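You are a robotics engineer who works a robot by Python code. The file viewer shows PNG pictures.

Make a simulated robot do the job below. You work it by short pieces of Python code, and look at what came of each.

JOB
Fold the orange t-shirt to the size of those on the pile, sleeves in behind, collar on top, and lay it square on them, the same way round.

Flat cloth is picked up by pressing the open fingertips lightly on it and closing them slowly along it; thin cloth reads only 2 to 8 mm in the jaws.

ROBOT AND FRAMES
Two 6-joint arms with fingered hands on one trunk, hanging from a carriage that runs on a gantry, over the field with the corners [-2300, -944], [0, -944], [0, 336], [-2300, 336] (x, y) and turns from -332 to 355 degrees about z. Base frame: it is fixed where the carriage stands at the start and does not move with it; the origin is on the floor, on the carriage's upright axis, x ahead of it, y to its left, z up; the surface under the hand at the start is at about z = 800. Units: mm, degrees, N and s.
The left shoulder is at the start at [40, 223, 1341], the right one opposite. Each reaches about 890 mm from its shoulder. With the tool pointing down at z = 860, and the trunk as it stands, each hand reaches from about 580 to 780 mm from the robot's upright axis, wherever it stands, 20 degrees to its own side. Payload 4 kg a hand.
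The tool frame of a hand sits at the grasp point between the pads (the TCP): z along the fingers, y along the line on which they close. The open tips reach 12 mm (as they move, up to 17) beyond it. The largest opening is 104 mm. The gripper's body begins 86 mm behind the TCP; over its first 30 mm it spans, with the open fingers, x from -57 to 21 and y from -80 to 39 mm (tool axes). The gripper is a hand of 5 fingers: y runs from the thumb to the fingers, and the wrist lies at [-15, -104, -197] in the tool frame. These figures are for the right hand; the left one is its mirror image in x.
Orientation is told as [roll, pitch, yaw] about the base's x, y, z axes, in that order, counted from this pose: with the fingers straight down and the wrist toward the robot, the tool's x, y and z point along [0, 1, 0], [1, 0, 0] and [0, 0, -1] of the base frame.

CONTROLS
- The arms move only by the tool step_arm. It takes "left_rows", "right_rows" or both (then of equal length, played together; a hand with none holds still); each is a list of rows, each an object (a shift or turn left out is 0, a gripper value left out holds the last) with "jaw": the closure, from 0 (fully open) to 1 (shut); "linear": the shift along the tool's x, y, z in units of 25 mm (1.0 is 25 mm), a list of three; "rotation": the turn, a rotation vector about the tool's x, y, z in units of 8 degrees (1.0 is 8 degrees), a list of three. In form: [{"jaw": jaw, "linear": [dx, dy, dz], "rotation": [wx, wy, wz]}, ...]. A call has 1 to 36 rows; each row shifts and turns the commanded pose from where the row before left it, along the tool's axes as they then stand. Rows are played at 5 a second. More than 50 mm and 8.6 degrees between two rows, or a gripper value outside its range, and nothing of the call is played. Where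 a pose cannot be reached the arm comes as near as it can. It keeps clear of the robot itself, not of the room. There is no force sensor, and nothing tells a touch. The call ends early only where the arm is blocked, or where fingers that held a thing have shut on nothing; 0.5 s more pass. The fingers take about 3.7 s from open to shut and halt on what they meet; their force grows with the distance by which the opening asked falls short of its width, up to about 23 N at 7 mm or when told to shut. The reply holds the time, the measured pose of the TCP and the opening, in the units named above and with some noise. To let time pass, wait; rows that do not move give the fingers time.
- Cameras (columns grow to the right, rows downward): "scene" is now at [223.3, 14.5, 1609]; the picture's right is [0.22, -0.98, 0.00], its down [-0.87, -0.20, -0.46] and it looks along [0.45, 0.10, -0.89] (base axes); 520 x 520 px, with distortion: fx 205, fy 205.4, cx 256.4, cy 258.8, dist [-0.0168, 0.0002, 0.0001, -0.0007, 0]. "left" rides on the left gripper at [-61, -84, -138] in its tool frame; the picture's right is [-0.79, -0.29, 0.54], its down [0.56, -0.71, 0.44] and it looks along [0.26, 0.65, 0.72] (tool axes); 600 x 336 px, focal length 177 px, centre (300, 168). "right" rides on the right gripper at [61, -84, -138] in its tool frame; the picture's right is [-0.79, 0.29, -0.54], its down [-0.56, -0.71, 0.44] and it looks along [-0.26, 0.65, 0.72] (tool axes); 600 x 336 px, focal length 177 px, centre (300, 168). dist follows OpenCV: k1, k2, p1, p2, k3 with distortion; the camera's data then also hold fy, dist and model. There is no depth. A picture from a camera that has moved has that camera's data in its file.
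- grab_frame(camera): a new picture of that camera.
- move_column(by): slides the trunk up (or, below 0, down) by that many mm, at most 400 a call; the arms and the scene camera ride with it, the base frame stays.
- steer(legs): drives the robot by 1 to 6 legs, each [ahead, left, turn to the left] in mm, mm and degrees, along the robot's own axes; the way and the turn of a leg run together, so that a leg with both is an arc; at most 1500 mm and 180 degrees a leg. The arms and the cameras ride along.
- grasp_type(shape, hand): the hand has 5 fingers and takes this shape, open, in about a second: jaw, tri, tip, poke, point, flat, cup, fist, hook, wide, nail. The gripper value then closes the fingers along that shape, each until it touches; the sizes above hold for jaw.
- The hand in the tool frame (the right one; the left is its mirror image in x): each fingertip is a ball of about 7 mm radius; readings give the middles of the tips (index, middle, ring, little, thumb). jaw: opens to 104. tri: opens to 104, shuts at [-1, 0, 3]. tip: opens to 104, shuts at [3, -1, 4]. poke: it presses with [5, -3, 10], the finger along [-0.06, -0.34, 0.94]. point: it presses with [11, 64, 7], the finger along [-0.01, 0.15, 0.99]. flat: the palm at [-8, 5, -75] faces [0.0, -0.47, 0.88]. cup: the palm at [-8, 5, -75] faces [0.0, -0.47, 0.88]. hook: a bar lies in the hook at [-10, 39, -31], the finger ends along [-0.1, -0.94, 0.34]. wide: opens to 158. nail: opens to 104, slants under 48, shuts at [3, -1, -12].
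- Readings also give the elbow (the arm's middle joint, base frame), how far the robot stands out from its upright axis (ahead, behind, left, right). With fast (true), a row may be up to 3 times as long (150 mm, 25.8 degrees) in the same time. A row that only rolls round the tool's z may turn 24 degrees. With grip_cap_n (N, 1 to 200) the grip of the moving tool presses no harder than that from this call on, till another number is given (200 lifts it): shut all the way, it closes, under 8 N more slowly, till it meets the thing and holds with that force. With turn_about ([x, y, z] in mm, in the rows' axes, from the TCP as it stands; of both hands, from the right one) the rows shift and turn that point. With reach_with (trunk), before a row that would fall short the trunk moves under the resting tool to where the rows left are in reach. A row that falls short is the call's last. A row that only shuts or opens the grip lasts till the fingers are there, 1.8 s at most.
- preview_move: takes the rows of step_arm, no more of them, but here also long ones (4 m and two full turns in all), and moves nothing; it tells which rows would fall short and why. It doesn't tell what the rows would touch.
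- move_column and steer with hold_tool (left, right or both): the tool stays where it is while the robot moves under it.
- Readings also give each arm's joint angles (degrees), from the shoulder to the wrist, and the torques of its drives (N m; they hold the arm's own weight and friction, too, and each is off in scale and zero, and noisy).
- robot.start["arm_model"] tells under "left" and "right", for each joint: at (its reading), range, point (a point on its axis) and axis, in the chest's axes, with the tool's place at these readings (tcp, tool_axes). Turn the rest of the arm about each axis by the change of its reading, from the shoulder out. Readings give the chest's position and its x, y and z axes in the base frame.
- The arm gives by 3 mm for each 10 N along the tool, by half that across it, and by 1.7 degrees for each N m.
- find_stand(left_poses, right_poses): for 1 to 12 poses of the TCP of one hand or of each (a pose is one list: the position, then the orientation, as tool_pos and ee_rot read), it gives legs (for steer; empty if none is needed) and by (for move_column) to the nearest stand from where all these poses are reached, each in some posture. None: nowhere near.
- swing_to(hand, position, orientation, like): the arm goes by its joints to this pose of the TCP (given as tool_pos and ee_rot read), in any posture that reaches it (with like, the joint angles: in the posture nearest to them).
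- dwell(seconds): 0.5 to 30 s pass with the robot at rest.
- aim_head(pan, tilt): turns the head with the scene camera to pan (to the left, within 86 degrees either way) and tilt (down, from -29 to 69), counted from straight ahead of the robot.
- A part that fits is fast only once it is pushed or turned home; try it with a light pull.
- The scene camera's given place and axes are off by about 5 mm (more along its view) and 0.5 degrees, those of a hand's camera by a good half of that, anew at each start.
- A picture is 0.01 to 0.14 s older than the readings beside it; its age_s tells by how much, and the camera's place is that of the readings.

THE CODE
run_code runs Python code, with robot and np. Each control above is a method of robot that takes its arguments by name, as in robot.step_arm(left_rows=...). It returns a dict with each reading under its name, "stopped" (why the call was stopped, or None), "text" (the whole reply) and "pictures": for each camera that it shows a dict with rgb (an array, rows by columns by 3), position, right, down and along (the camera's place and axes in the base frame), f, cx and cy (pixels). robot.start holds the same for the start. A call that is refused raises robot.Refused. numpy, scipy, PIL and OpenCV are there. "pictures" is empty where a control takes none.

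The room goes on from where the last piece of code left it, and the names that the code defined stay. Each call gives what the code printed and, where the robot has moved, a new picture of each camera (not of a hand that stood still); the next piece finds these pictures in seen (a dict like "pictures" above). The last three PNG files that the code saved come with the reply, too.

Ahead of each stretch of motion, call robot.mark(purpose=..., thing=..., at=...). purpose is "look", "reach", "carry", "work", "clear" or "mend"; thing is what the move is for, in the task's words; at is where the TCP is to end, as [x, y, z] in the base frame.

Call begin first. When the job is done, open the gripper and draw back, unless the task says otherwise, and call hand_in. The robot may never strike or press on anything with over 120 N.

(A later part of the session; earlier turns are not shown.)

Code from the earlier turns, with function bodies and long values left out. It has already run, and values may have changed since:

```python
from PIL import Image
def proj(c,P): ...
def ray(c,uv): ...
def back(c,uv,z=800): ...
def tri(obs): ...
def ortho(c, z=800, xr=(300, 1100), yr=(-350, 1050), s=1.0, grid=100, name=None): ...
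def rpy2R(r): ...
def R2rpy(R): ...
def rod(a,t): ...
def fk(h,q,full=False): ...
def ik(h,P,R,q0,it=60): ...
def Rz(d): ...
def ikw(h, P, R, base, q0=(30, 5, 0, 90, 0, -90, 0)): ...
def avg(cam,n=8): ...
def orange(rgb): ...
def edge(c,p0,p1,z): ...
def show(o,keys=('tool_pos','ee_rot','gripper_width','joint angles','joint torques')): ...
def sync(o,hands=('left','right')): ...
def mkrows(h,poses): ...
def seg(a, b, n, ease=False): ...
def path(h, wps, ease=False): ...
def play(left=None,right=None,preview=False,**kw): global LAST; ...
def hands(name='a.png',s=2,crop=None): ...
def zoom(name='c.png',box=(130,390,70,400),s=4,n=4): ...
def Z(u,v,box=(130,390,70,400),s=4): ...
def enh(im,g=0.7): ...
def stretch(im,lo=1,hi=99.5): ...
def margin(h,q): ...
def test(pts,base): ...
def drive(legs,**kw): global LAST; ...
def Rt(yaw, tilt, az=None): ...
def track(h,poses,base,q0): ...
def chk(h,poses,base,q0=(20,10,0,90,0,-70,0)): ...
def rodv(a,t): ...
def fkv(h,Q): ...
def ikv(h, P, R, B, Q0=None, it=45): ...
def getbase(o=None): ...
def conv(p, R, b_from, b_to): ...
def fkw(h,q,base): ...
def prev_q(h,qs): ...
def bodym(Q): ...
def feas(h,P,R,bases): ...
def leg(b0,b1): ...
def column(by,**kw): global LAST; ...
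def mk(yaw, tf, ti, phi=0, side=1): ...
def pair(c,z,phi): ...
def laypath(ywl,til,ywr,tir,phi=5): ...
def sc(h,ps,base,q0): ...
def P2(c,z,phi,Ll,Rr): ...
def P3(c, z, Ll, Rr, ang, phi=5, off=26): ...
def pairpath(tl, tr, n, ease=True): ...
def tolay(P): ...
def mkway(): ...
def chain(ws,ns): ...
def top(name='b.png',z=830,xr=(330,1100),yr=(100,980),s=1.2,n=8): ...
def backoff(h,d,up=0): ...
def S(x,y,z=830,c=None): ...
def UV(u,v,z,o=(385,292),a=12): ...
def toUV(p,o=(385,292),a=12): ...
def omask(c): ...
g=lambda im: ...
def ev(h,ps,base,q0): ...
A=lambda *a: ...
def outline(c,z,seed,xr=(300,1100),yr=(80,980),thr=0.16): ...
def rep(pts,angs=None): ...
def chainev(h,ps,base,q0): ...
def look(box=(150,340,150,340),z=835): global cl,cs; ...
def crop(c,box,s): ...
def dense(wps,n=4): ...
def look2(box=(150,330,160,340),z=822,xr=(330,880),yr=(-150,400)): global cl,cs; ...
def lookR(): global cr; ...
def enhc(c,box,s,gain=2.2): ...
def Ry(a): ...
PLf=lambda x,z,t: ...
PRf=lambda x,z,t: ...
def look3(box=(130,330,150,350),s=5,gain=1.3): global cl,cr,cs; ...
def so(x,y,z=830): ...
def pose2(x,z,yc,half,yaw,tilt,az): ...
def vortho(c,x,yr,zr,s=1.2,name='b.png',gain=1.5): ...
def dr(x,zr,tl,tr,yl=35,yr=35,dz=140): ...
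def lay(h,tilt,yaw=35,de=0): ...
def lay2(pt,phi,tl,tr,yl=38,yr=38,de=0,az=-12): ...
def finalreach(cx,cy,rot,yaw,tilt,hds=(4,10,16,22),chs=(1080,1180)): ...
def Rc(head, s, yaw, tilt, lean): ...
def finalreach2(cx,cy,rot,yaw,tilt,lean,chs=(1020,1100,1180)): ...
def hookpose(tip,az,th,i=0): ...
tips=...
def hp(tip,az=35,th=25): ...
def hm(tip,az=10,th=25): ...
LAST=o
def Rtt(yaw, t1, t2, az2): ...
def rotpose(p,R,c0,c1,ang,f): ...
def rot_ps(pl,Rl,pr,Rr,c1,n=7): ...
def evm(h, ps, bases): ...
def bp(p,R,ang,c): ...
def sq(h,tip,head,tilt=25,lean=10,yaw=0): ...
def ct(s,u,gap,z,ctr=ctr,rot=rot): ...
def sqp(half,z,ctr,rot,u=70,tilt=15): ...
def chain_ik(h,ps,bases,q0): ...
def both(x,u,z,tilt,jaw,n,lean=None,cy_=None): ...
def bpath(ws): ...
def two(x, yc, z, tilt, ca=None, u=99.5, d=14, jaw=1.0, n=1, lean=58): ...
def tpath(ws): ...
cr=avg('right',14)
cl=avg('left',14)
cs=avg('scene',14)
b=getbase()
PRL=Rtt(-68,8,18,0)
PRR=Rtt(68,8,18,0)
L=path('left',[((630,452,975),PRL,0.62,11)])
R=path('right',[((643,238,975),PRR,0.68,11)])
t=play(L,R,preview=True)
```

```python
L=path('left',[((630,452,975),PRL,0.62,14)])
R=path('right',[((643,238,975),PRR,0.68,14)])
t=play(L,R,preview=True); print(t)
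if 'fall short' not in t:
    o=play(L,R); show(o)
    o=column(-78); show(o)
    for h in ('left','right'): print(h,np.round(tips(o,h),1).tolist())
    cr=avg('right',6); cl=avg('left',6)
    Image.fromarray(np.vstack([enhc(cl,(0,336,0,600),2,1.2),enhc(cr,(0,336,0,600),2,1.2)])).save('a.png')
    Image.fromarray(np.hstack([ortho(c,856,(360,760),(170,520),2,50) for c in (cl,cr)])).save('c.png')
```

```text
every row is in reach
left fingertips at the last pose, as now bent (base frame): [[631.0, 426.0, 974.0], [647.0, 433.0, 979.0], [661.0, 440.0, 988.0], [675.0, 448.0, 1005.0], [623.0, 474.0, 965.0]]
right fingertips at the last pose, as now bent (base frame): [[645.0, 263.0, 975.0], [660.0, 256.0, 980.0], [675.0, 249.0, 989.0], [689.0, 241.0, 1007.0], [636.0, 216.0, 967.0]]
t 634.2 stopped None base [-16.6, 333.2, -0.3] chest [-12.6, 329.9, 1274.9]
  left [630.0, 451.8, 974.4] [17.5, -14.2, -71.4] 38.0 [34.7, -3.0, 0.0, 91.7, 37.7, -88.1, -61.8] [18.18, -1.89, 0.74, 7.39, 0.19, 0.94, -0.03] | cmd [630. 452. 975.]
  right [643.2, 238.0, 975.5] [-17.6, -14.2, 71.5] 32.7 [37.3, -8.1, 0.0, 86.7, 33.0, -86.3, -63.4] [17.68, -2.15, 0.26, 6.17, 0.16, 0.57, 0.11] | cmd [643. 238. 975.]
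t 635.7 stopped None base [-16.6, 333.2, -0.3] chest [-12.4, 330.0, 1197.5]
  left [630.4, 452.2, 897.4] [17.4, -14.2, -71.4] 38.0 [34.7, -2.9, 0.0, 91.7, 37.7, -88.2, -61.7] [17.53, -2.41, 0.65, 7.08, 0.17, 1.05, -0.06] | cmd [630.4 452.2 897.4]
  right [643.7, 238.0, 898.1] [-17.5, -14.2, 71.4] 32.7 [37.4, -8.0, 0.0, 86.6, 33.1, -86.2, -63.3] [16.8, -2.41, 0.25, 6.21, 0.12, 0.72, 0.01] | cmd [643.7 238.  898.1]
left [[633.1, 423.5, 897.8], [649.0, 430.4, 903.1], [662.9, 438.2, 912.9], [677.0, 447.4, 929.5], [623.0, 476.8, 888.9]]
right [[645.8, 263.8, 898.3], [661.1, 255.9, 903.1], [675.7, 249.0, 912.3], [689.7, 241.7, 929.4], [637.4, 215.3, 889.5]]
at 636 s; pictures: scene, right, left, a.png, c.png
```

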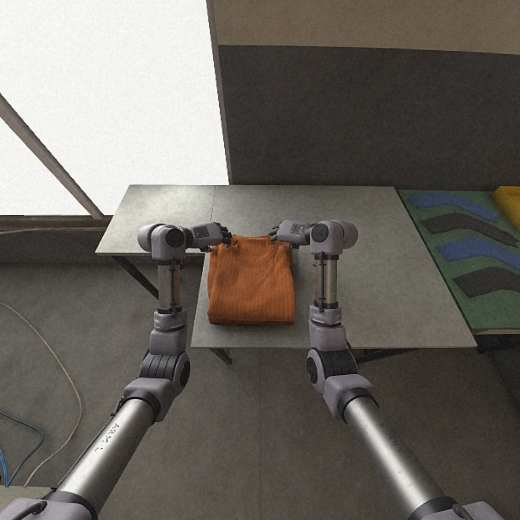

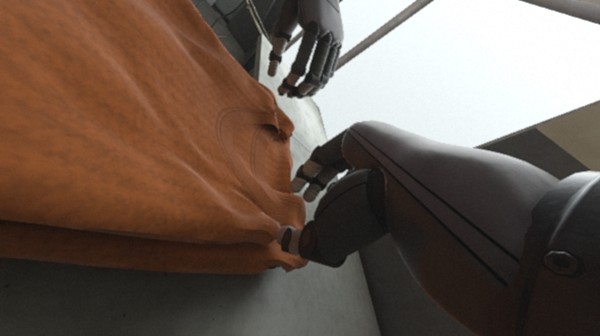

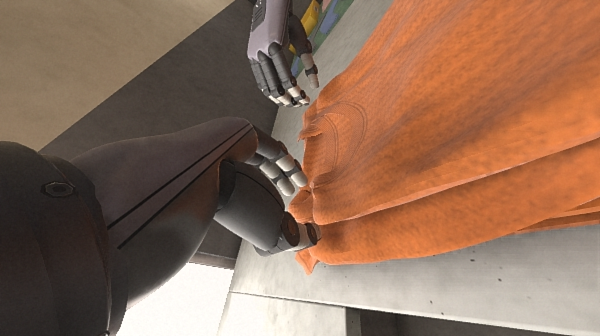

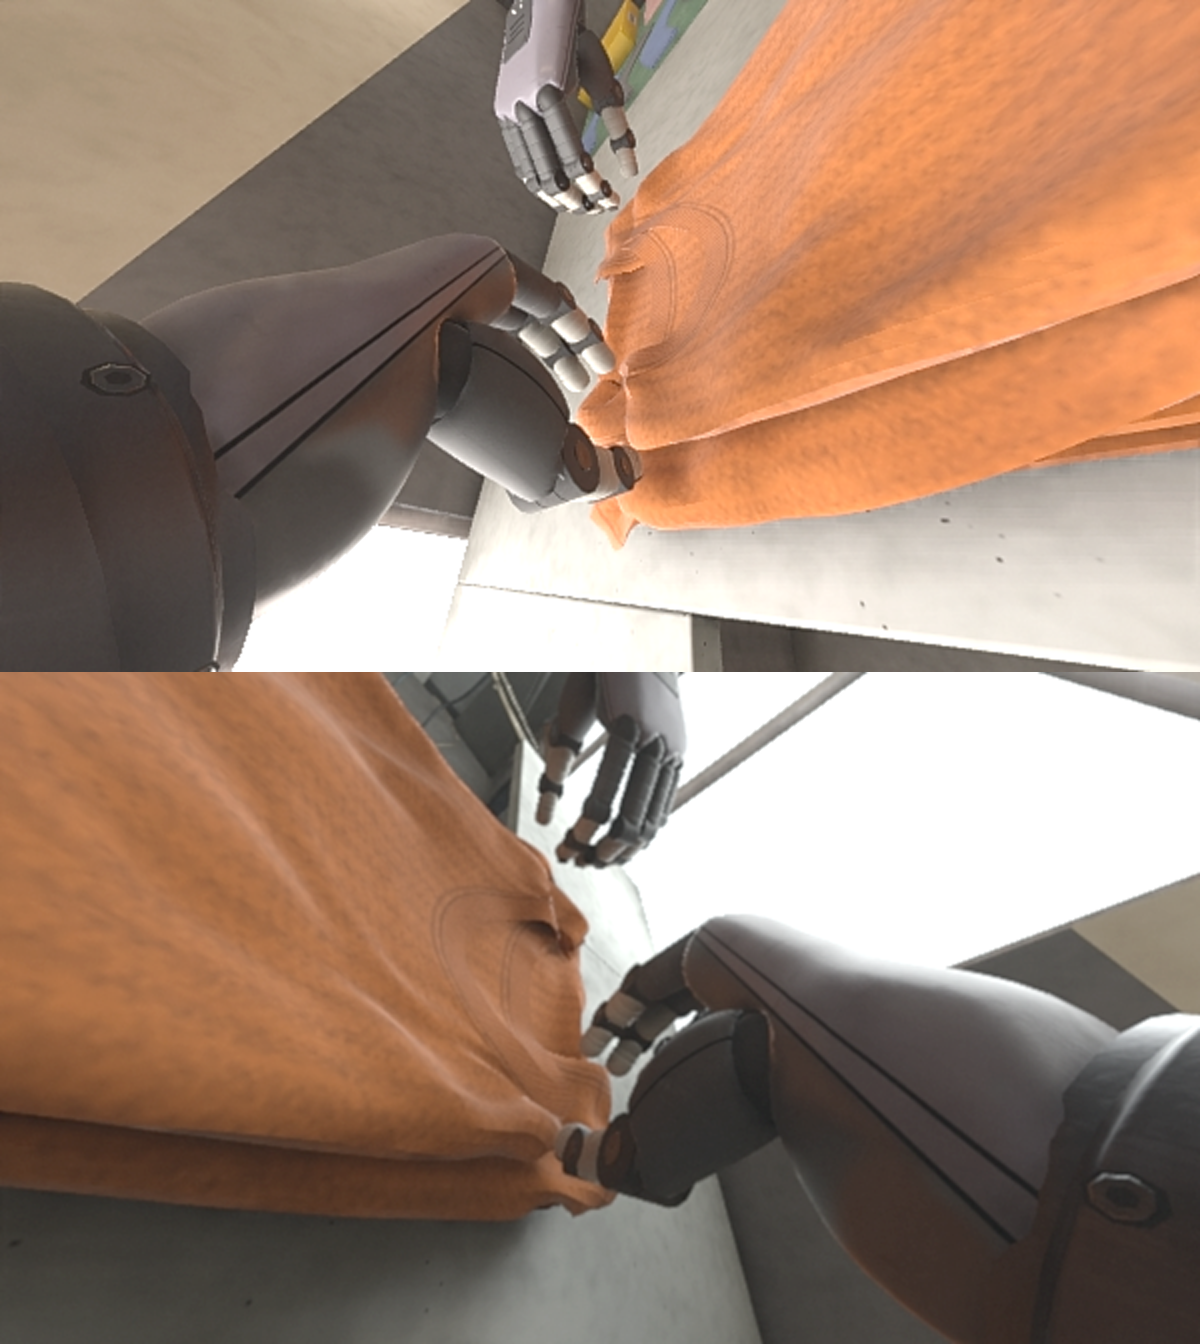

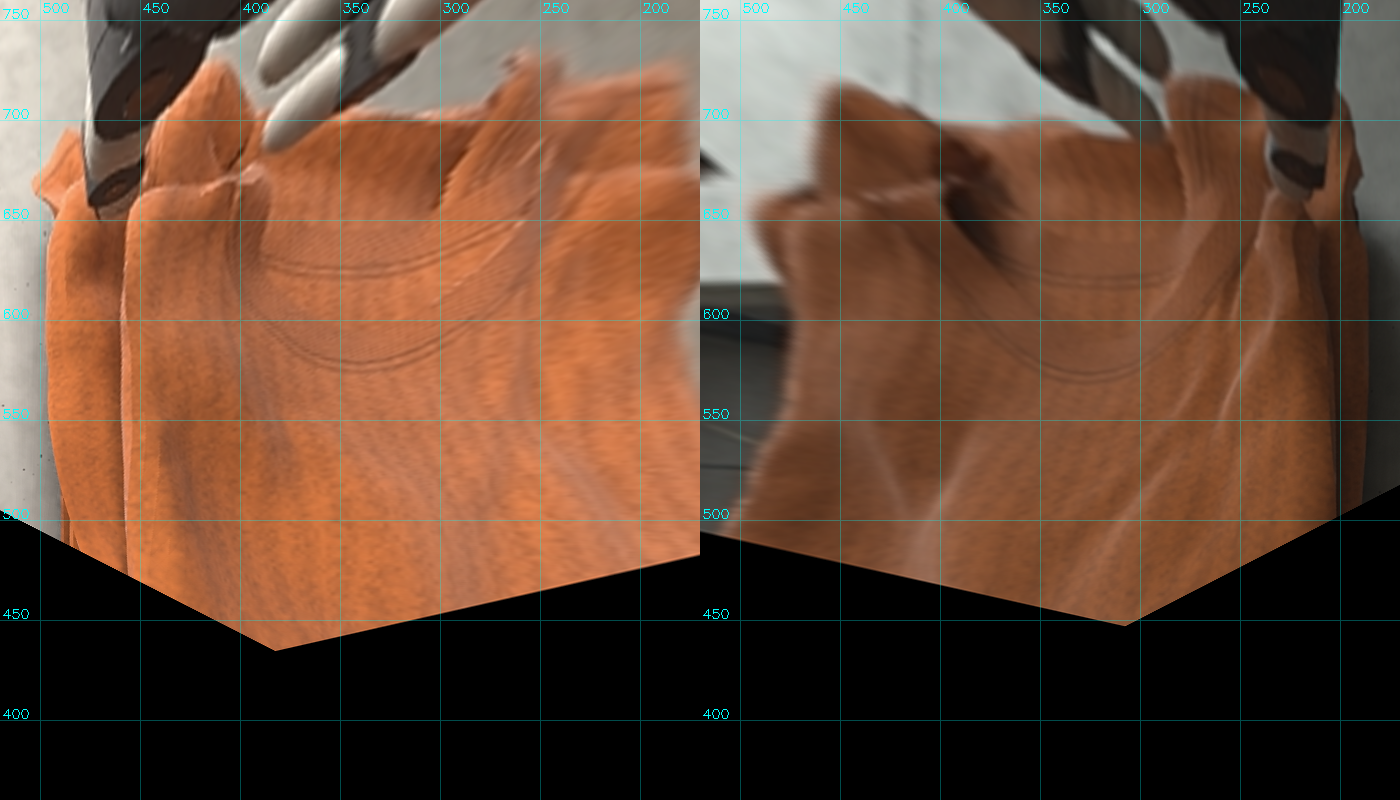

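```python
look3(box=(130,330,150,350),s=5)
ortho(cs,850,(330,830),(130,570),2,50,'b.png')
show(LAST)
print(tips(LAST,'left'),tips(LAST,'right'))
```

```text
t 635.7 stopped None base [-16.6, 333.2, -0.3] chest [-12.4, 330.0, 1197.5]
  left [630.4, 452.2, 897.4] [17.4, -14.2, -71.4] 38.0 [34.7, -2.9, 0.0, 91.7, 37.7, -88.2, -61.7] [17.53, -2.41, 0.65, 7.08, 0.17, 1.05, -0.06] | cmd [630.4 452.2 897.4]
  right [643.7, 238.0, 898.1] [-17.5, -14.2, 71.4] 32.7 [37.4, -8.0, 0.0, 86.6, 33.1, -86.2, -63.3] [16.8, -2.41, 0.25, 6.21, 0.12, 0.72, 0.01] | cmd [643.7 238.  898.1]
[[633.1 423.5 897.8]
 [649.  430.4 903.1]
 [662.9 438.2 912.9]
 [677.  447.4 929.5]
 [623.  476.8 888.9]] [[645.8 263.8 898.3]
 [661.1 255.9 903.1]
 [675.7 249.  912.3]
 [689.7 241.7 929.4]
 [637.4 215.3 889.5]]
at 636 s; pictures: a.png, c.png, b.png
```

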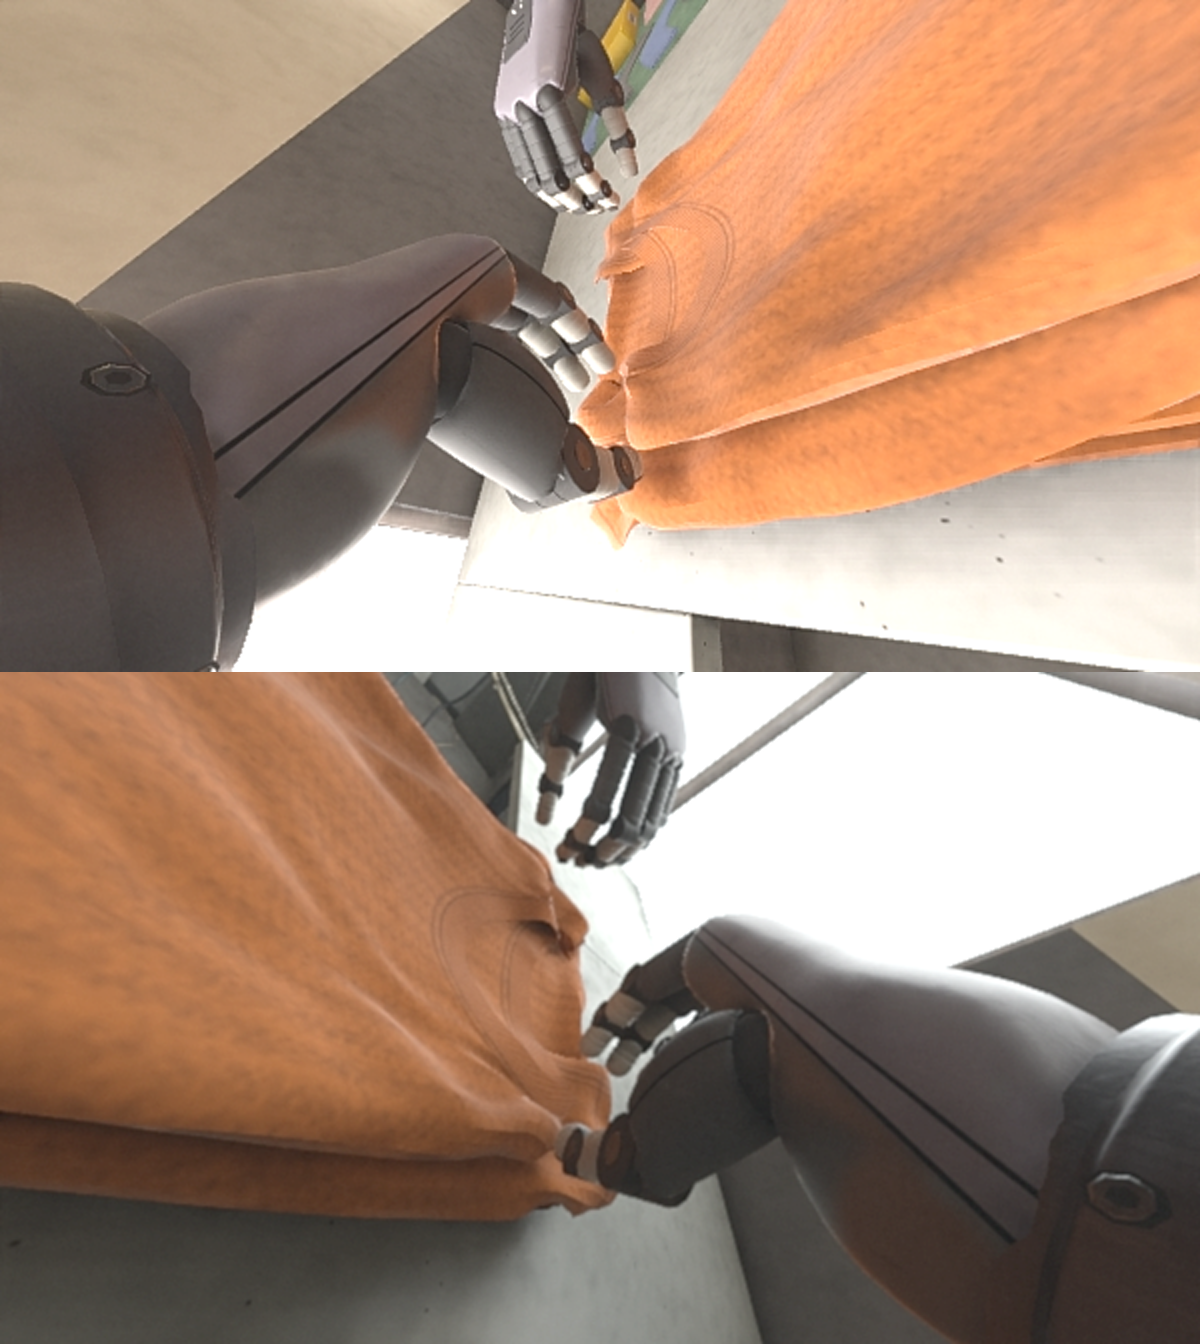

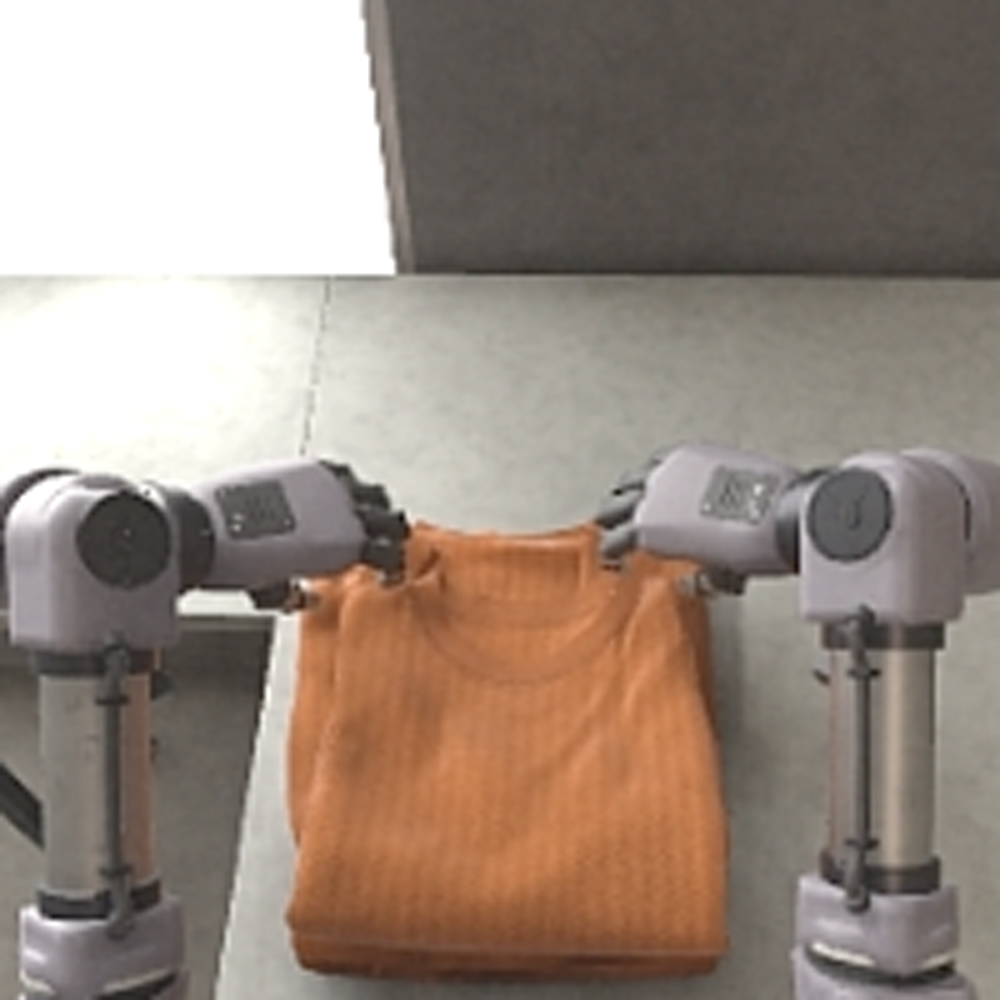

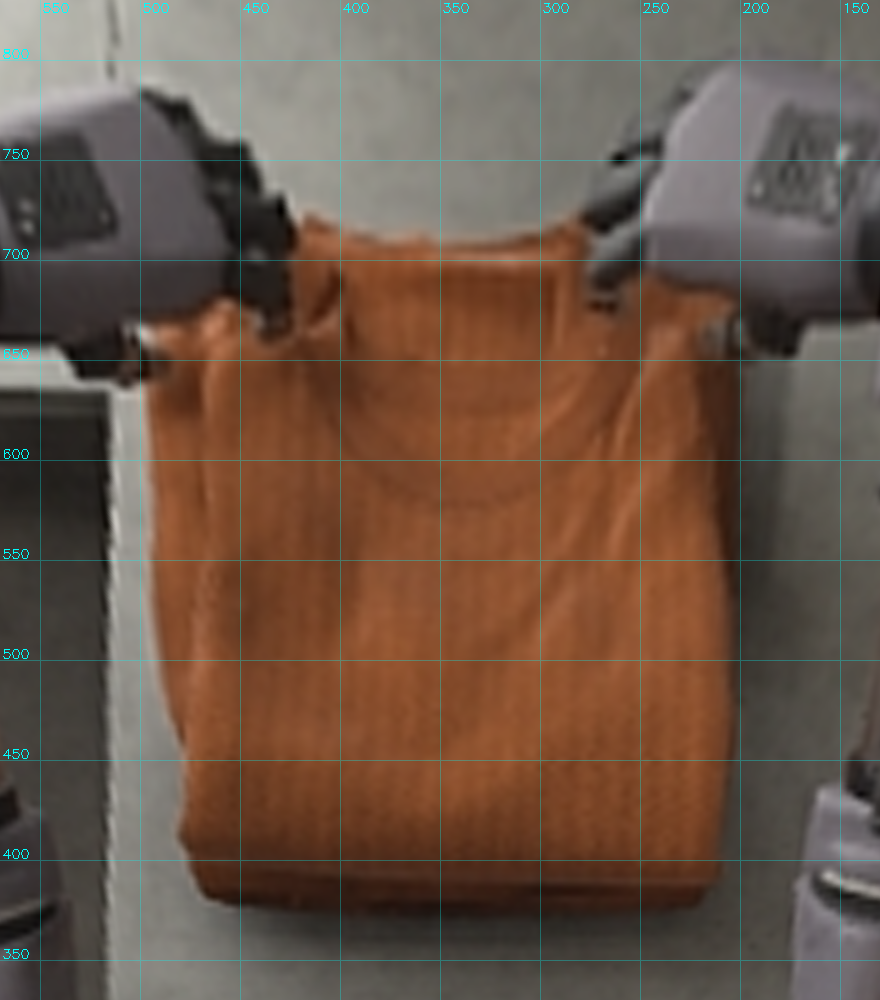

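```python
robot.mark(purpose='reach',thing='shoulders of the orange t-shirt',at=[630,450,862])
L=path('left',[((630,450,863),None,None,5)],ease=True); R=path('right',[((644,238,861),None,None,5)],ease=True)
t=play(L,R,preview=True); print(t[:200])
if 'fall short' not in t:
    o=play(L,R); show(o)
    look3(box=(200,300,170,330),s=7)
```

```text
every row is in reach
left fingertips at the last pose, as now bent (base frame): [[632.0, 421.0, 862.0], [647.0, 428.0, 868.0], [662.0, 435.0, 876.0], [676.0, 445.0, 894.0], [622.0, 474.0, 852.0]]
ri
t 637.2 stopped None base [-16.6, 333.2, -0.3] chest [-12.6, 330.0, 1197.5]
  left [629.6, 449.4, 861.8] [17.4, -14.2, -71.4] 38.0 [32.4, -3.2, 0.0, 88.8, 37.7, -84.1, -64.9] [18.31, -2.28, 0.84, 7.22, 0.2, 1.06, -0.06] | cmd [630. 450. 863.]
  right [643.7, 237.6, 861.7] [-17.6, -14.2, 71.3] 33.0 [35.3, -7.7, 0.0, 83.4, 33.6, -82.0, -66.5] [15.37, -2.69, 0.22, 5.88, -0.13, 0.43, 0.05] | cmd [644. 238. 861.]
at 637 s; pictures: scene, right, left, a.png, c.png
```

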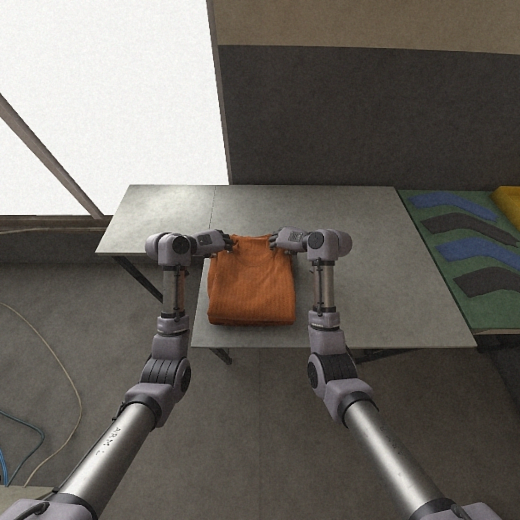

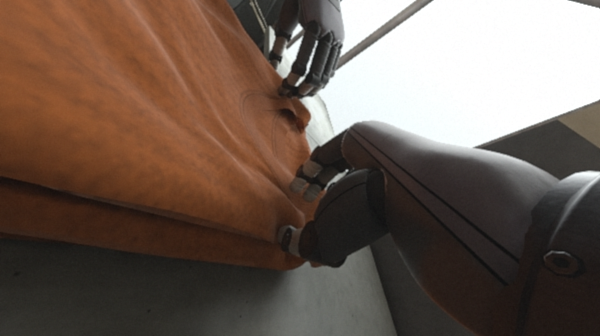

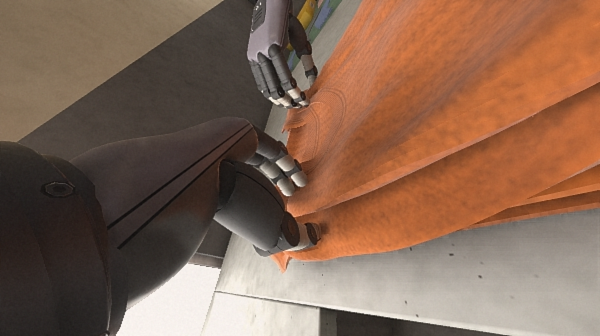

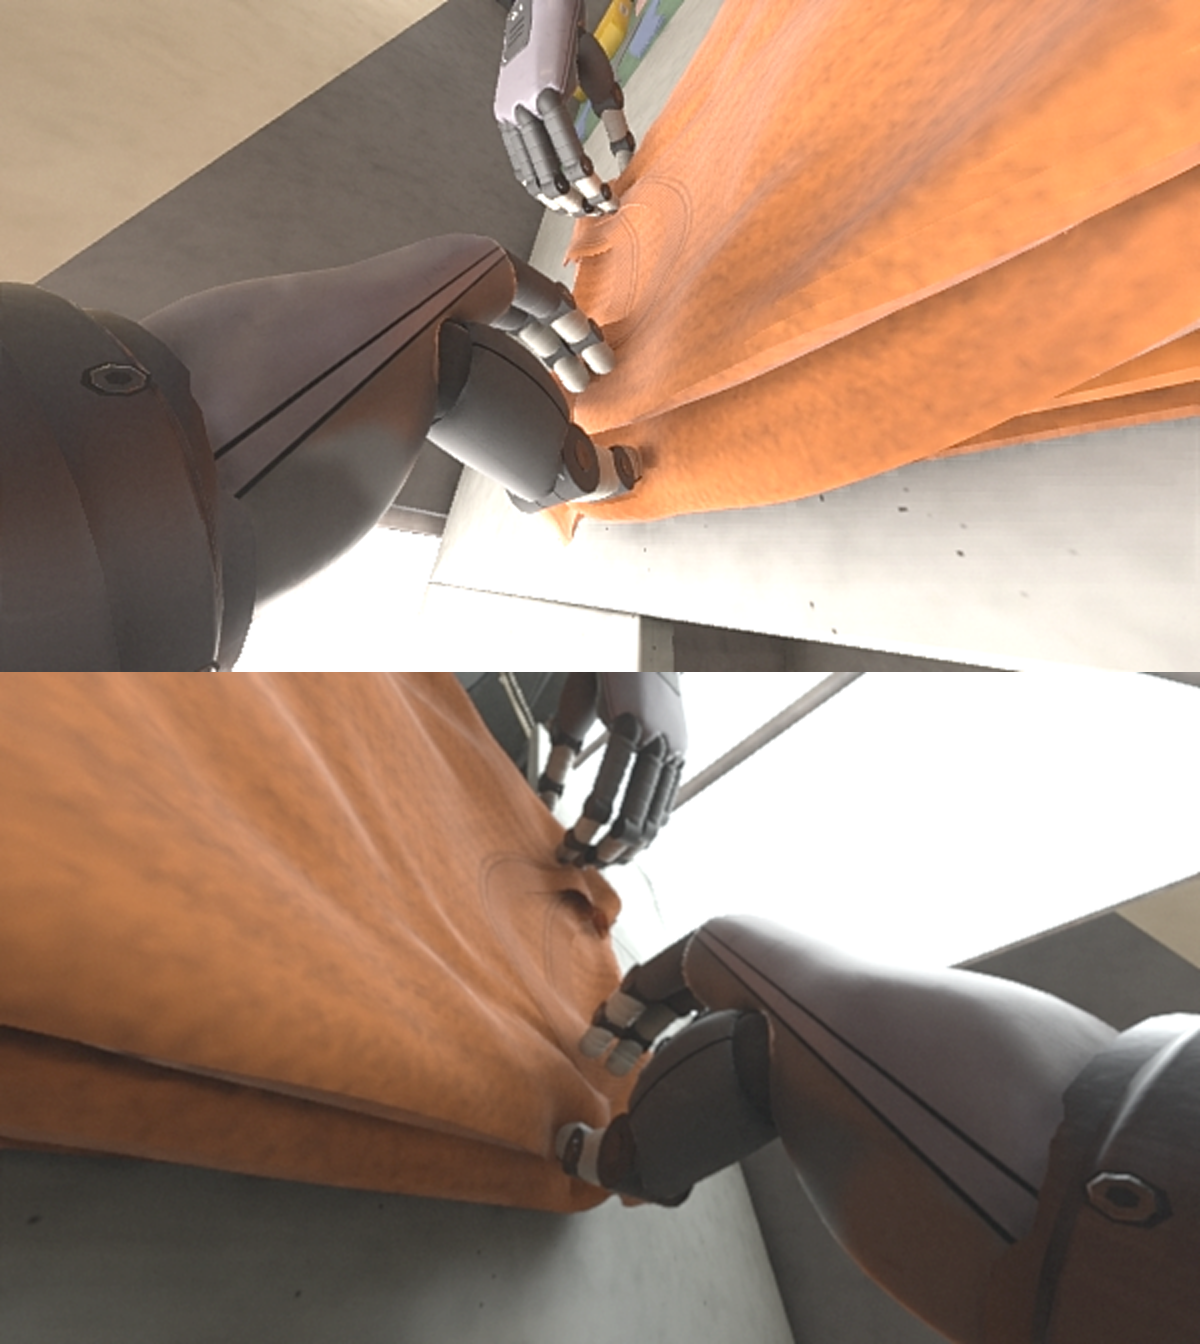

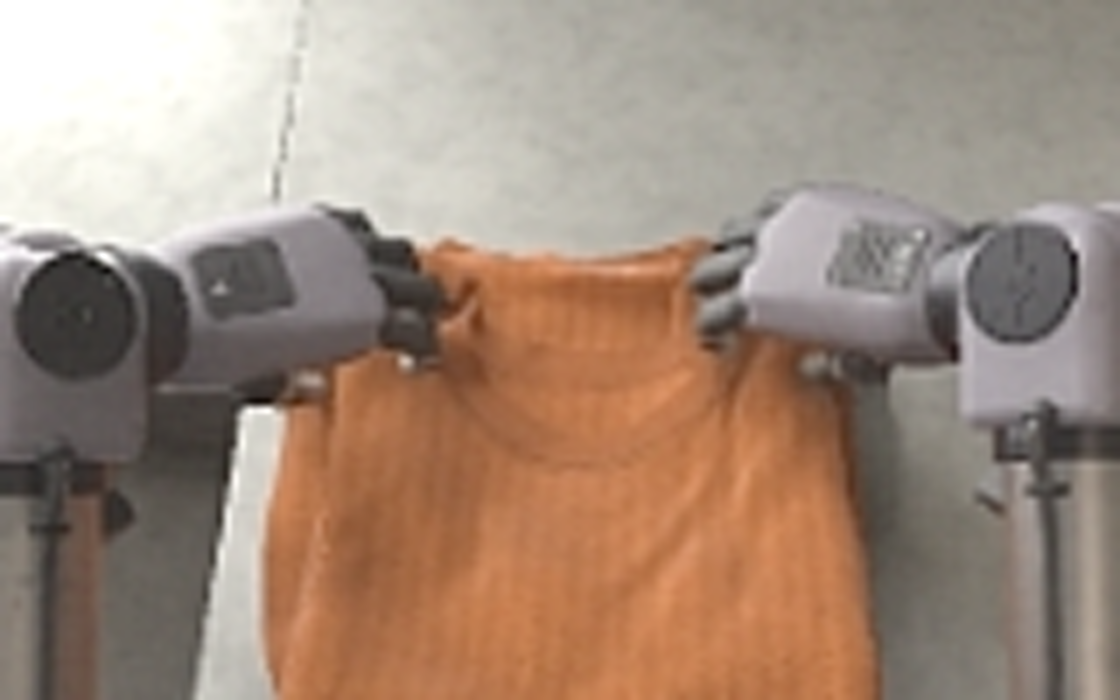

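```python
robot.mark(purpose='reach',thing='shoulders of the orange t-shirt',at=[630,447,857])
L=path('left',[((630,448,859),None,0.8,5),((630,447,857),None,1.0,5),(None,None,1.0,2)]); R=path('right',[((644,238,857),None,0.84,5),((644,238,855),None,1.0,5),(None,None,1.0,2)])
t=play(L,R,preview=True); print(t[:30])
if 'fall short' not in t:
    o=play(L,R); show(o); print(tips(o,'left'),tips(o,'right'))
    look3(box=(200,300,170,330),s=7)
```

```text
every row is in reach
left fin
t 640.8 stopped None base [-16.6, 333.2, -0.3] chest [-12.3, 329.9, 1197.5]
  left [630.2, 446.9, 857.5] [17.4, -14.4, -71.4] 7.3 [32.2, -3.5, 0.0, 88.3, 37.6, -83.5, -65.4] [15.89, -1.28, 1.01, 6.55, -0.23, 0.53, -0.06] | cmd [630. 447. 857.]
  right [643.5, 237.8, 856.2] [-17.6, -14.3, 71.4] 6.3 [34.8, -7.6, 0.0, 83.0, 33.9, -81.4, -67.0] [15.41, -1.84, 0.14, 5.63, -0.21, 0.3, 0.03] | cmd [644. 238. 855.]
[[629.4 432.2 855.2]
 [645.  439.2 859.8]
 [655.1 451.1 866.5]
 [668.4 457.9 883.6]
 [628.9 449.7 855.5]] [[643.2 249.9 853.5]
 [657.9 245.6 858.8]
 [667.3 232.5 865.9]
 [680.  224.4 881.7]
 [641.6 235.1 854.9]]
at 641 s; pictures: scene, right, left, a.png, c.png
```

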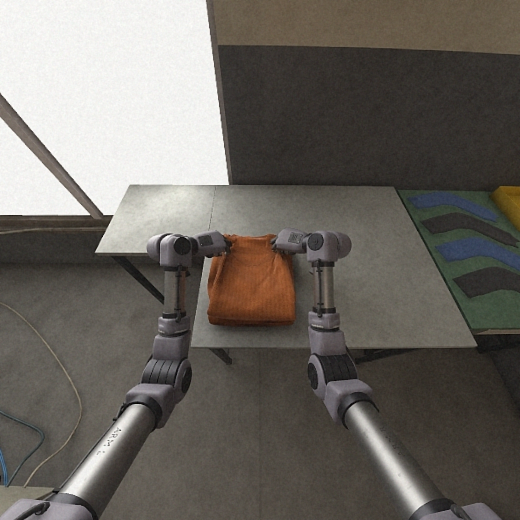

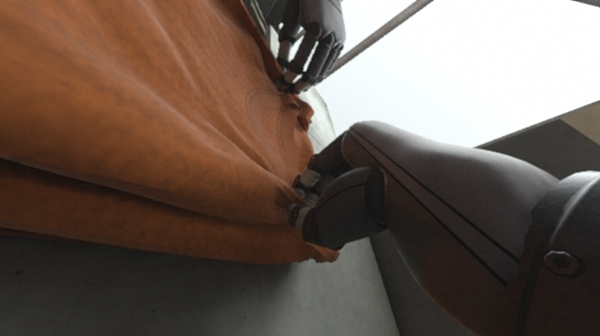

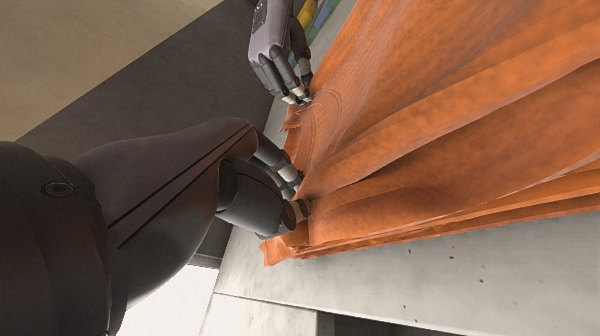

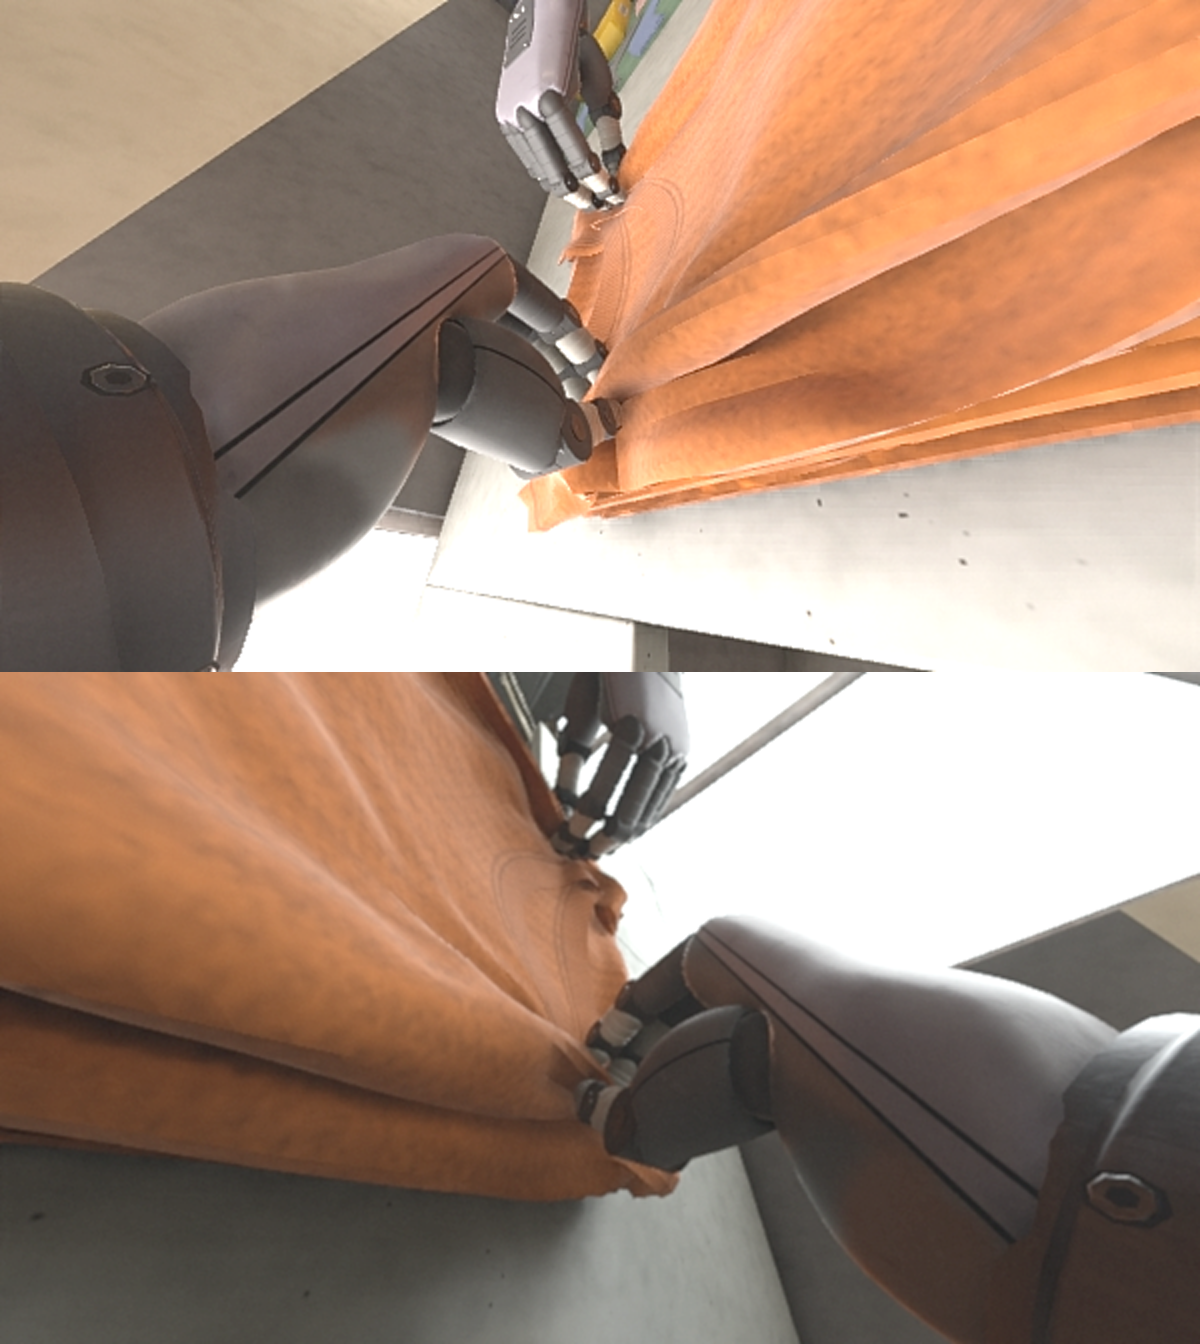

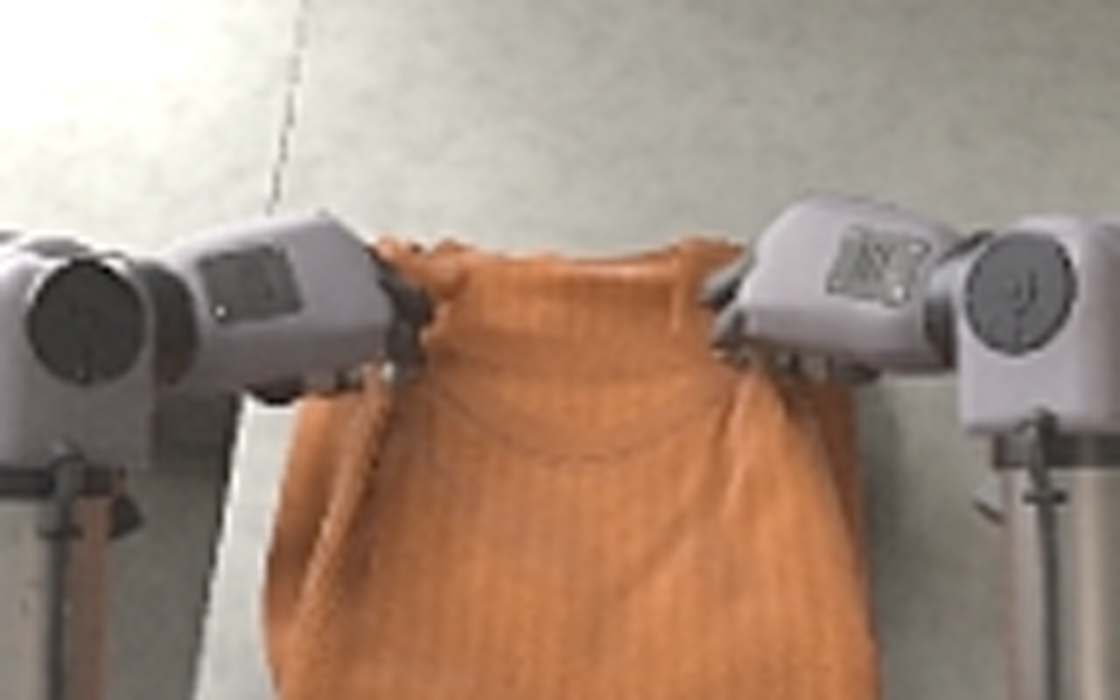

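```python
robot.mark(purpose='work',thing='collar half of the orange t-shirt',at=[638,447,882])
L=path('left',[((636,447,882),None,None,5)],ease=True); R=path('right',[((648,240,881),None,None,5)],ease=True)
t=play(L,R,preview=True); print(t[:30])
if 'fall short' not in t:
    o=play(L,R); show(o)
    look3(box=(200,330,170,330),s=7)
```

```text
every row is in reach
left fin
t 642.4 stopped None base [-16.6, 333.2, -0.3] chest [-12.8, 330.0, 1197.4]
  left [635.6, 446.6, 881.4] [17.4, -14.3, -71.4] 5.9 [34.6, -3.6, 0.0, 88.7, 37.2, -85.7, -63.5] [17.84, -1.89, 0.52, 7.66, 0.11, 1.02, -0.08] | cmd [636. 447. 882.]
  right [647.5, 239.5, 880.8] [-17.5, -14.3, 71.4] 5.3 [37.0, -7.9, 0.0, 83.9, 33.3, -83.7, -65.0] [17.56, -1.89, 0.25, 6.5, 0.07, 0.64, 0.03] | cmd [648. 240. 881.]
at 642 s; pictures: scene, right, left, a.png, c.png
```

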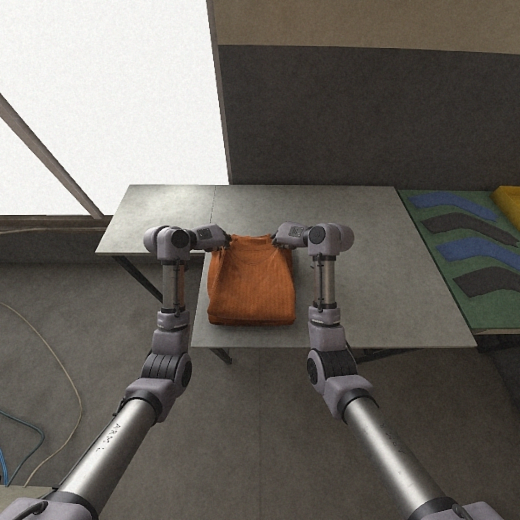

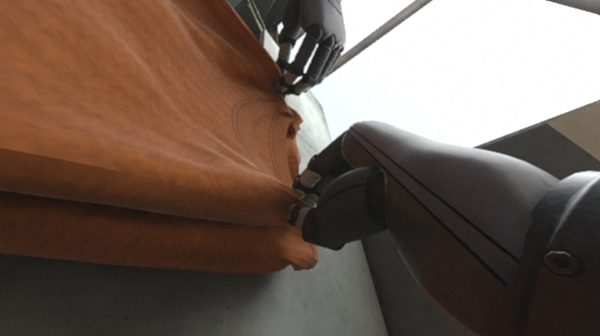

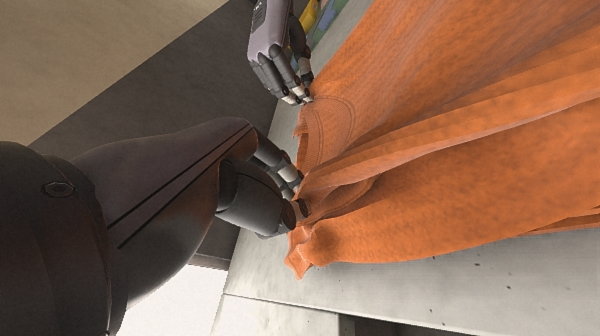

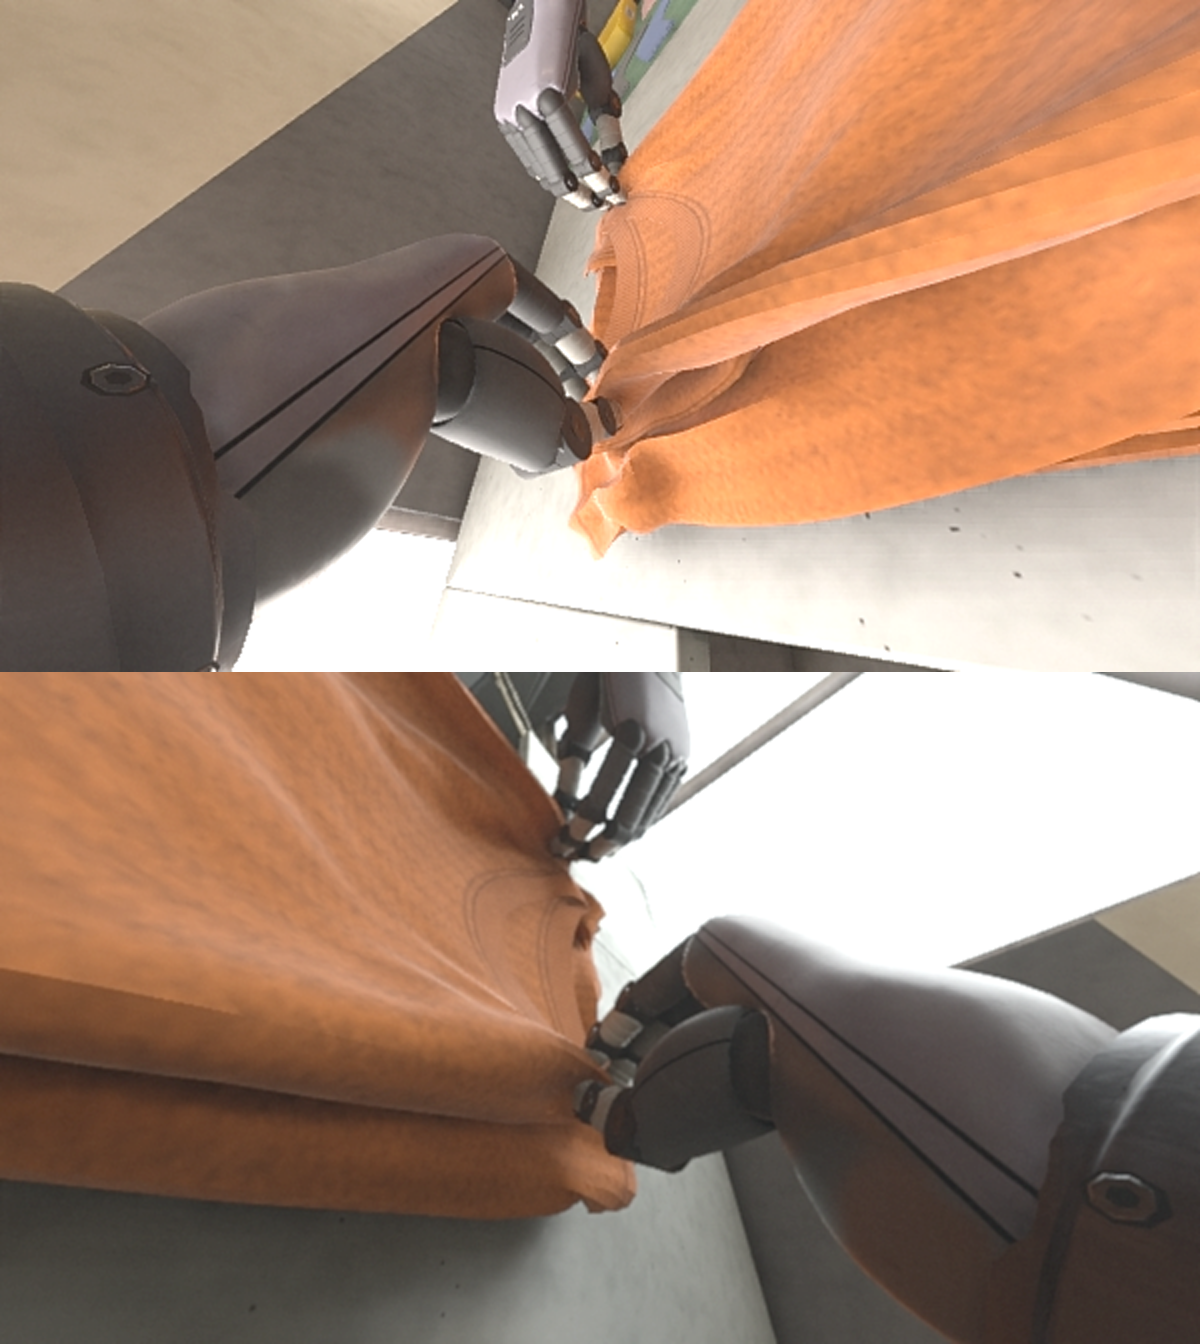

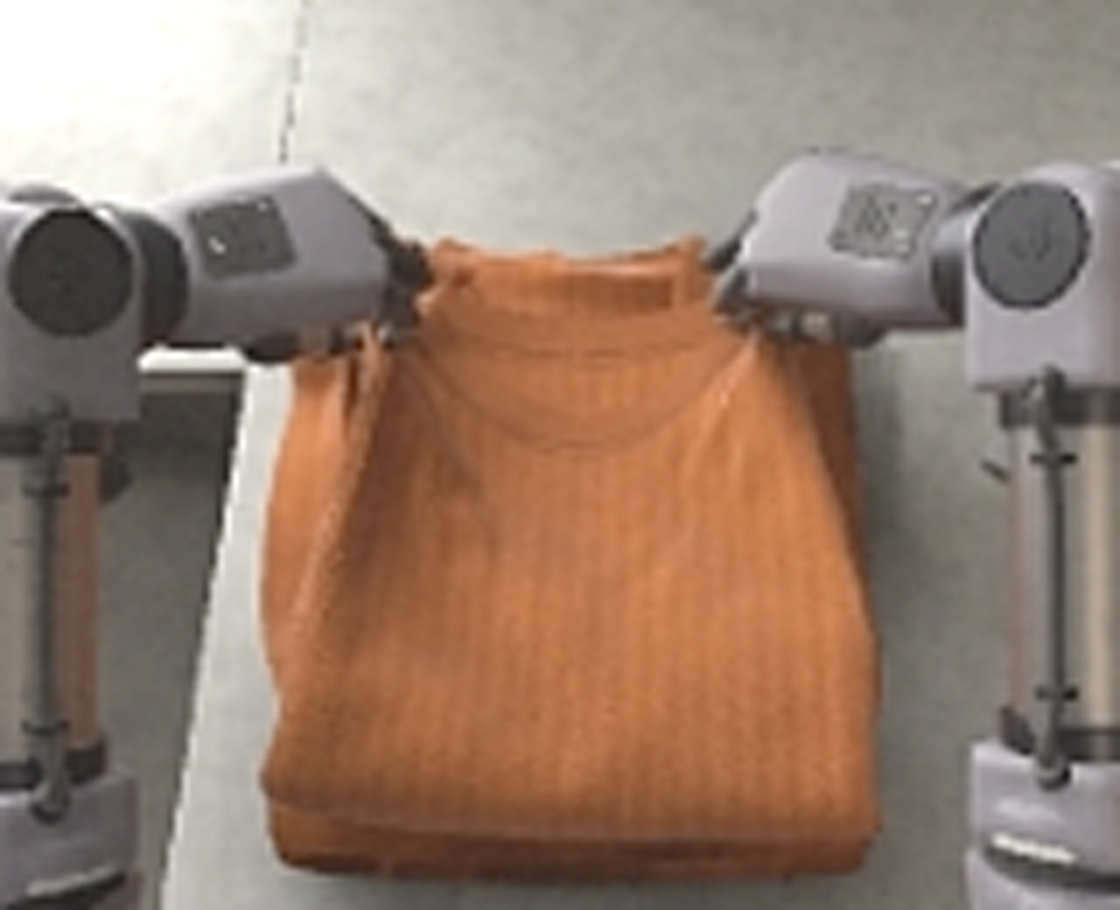

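```python
robot.mark(purpose='work',thing='collar half of the orange t-shirt',at=[692,449,898])
L=path('left',[((692,449,898),None,None,10)],ease=True); R=path('right',[((696,242,897),None,None,10)],ease=True)
t=play(L,R,preview=True); print(t[:30])
if 'fall short' not in t:
    o=play(L,R); show(o)
    look3(box=(200,335,170,330),s=7)
    ortho(cs,860,(330,830),(130,570),2,50,'b.png')
```

```text
every row is in reach
left fin
t 644.9 stopped None base [-16.6, 333.2, -0.3] chest [-12.9, 330.0, 1197.4]
  left [691.3, 448.8, 897.4] [17.4, -14.3, -71.4] 5.9 [45.4, -2.6, 0.0, 72.4, 38.6, -81.1, -66.7] [20.57, -2.14, 0.67, 7.5, 0.0, 0.98, -0.03] | cmd [692. 449. 898.]
  right [695.1, 241.4, 896.4] [-17.5, -14.2, 71.4] 5.3 [46.6, -7.0, 0.0, 69.4, 34.8, -79.1, -67.0] [19.14, -1.83, 0.16, 7.18, -0.07, 0.65, 0.06] | cmd [696. 242. 897.]
at 645 s; pictures: scene, right, left, a.png, c.png, b.png
```

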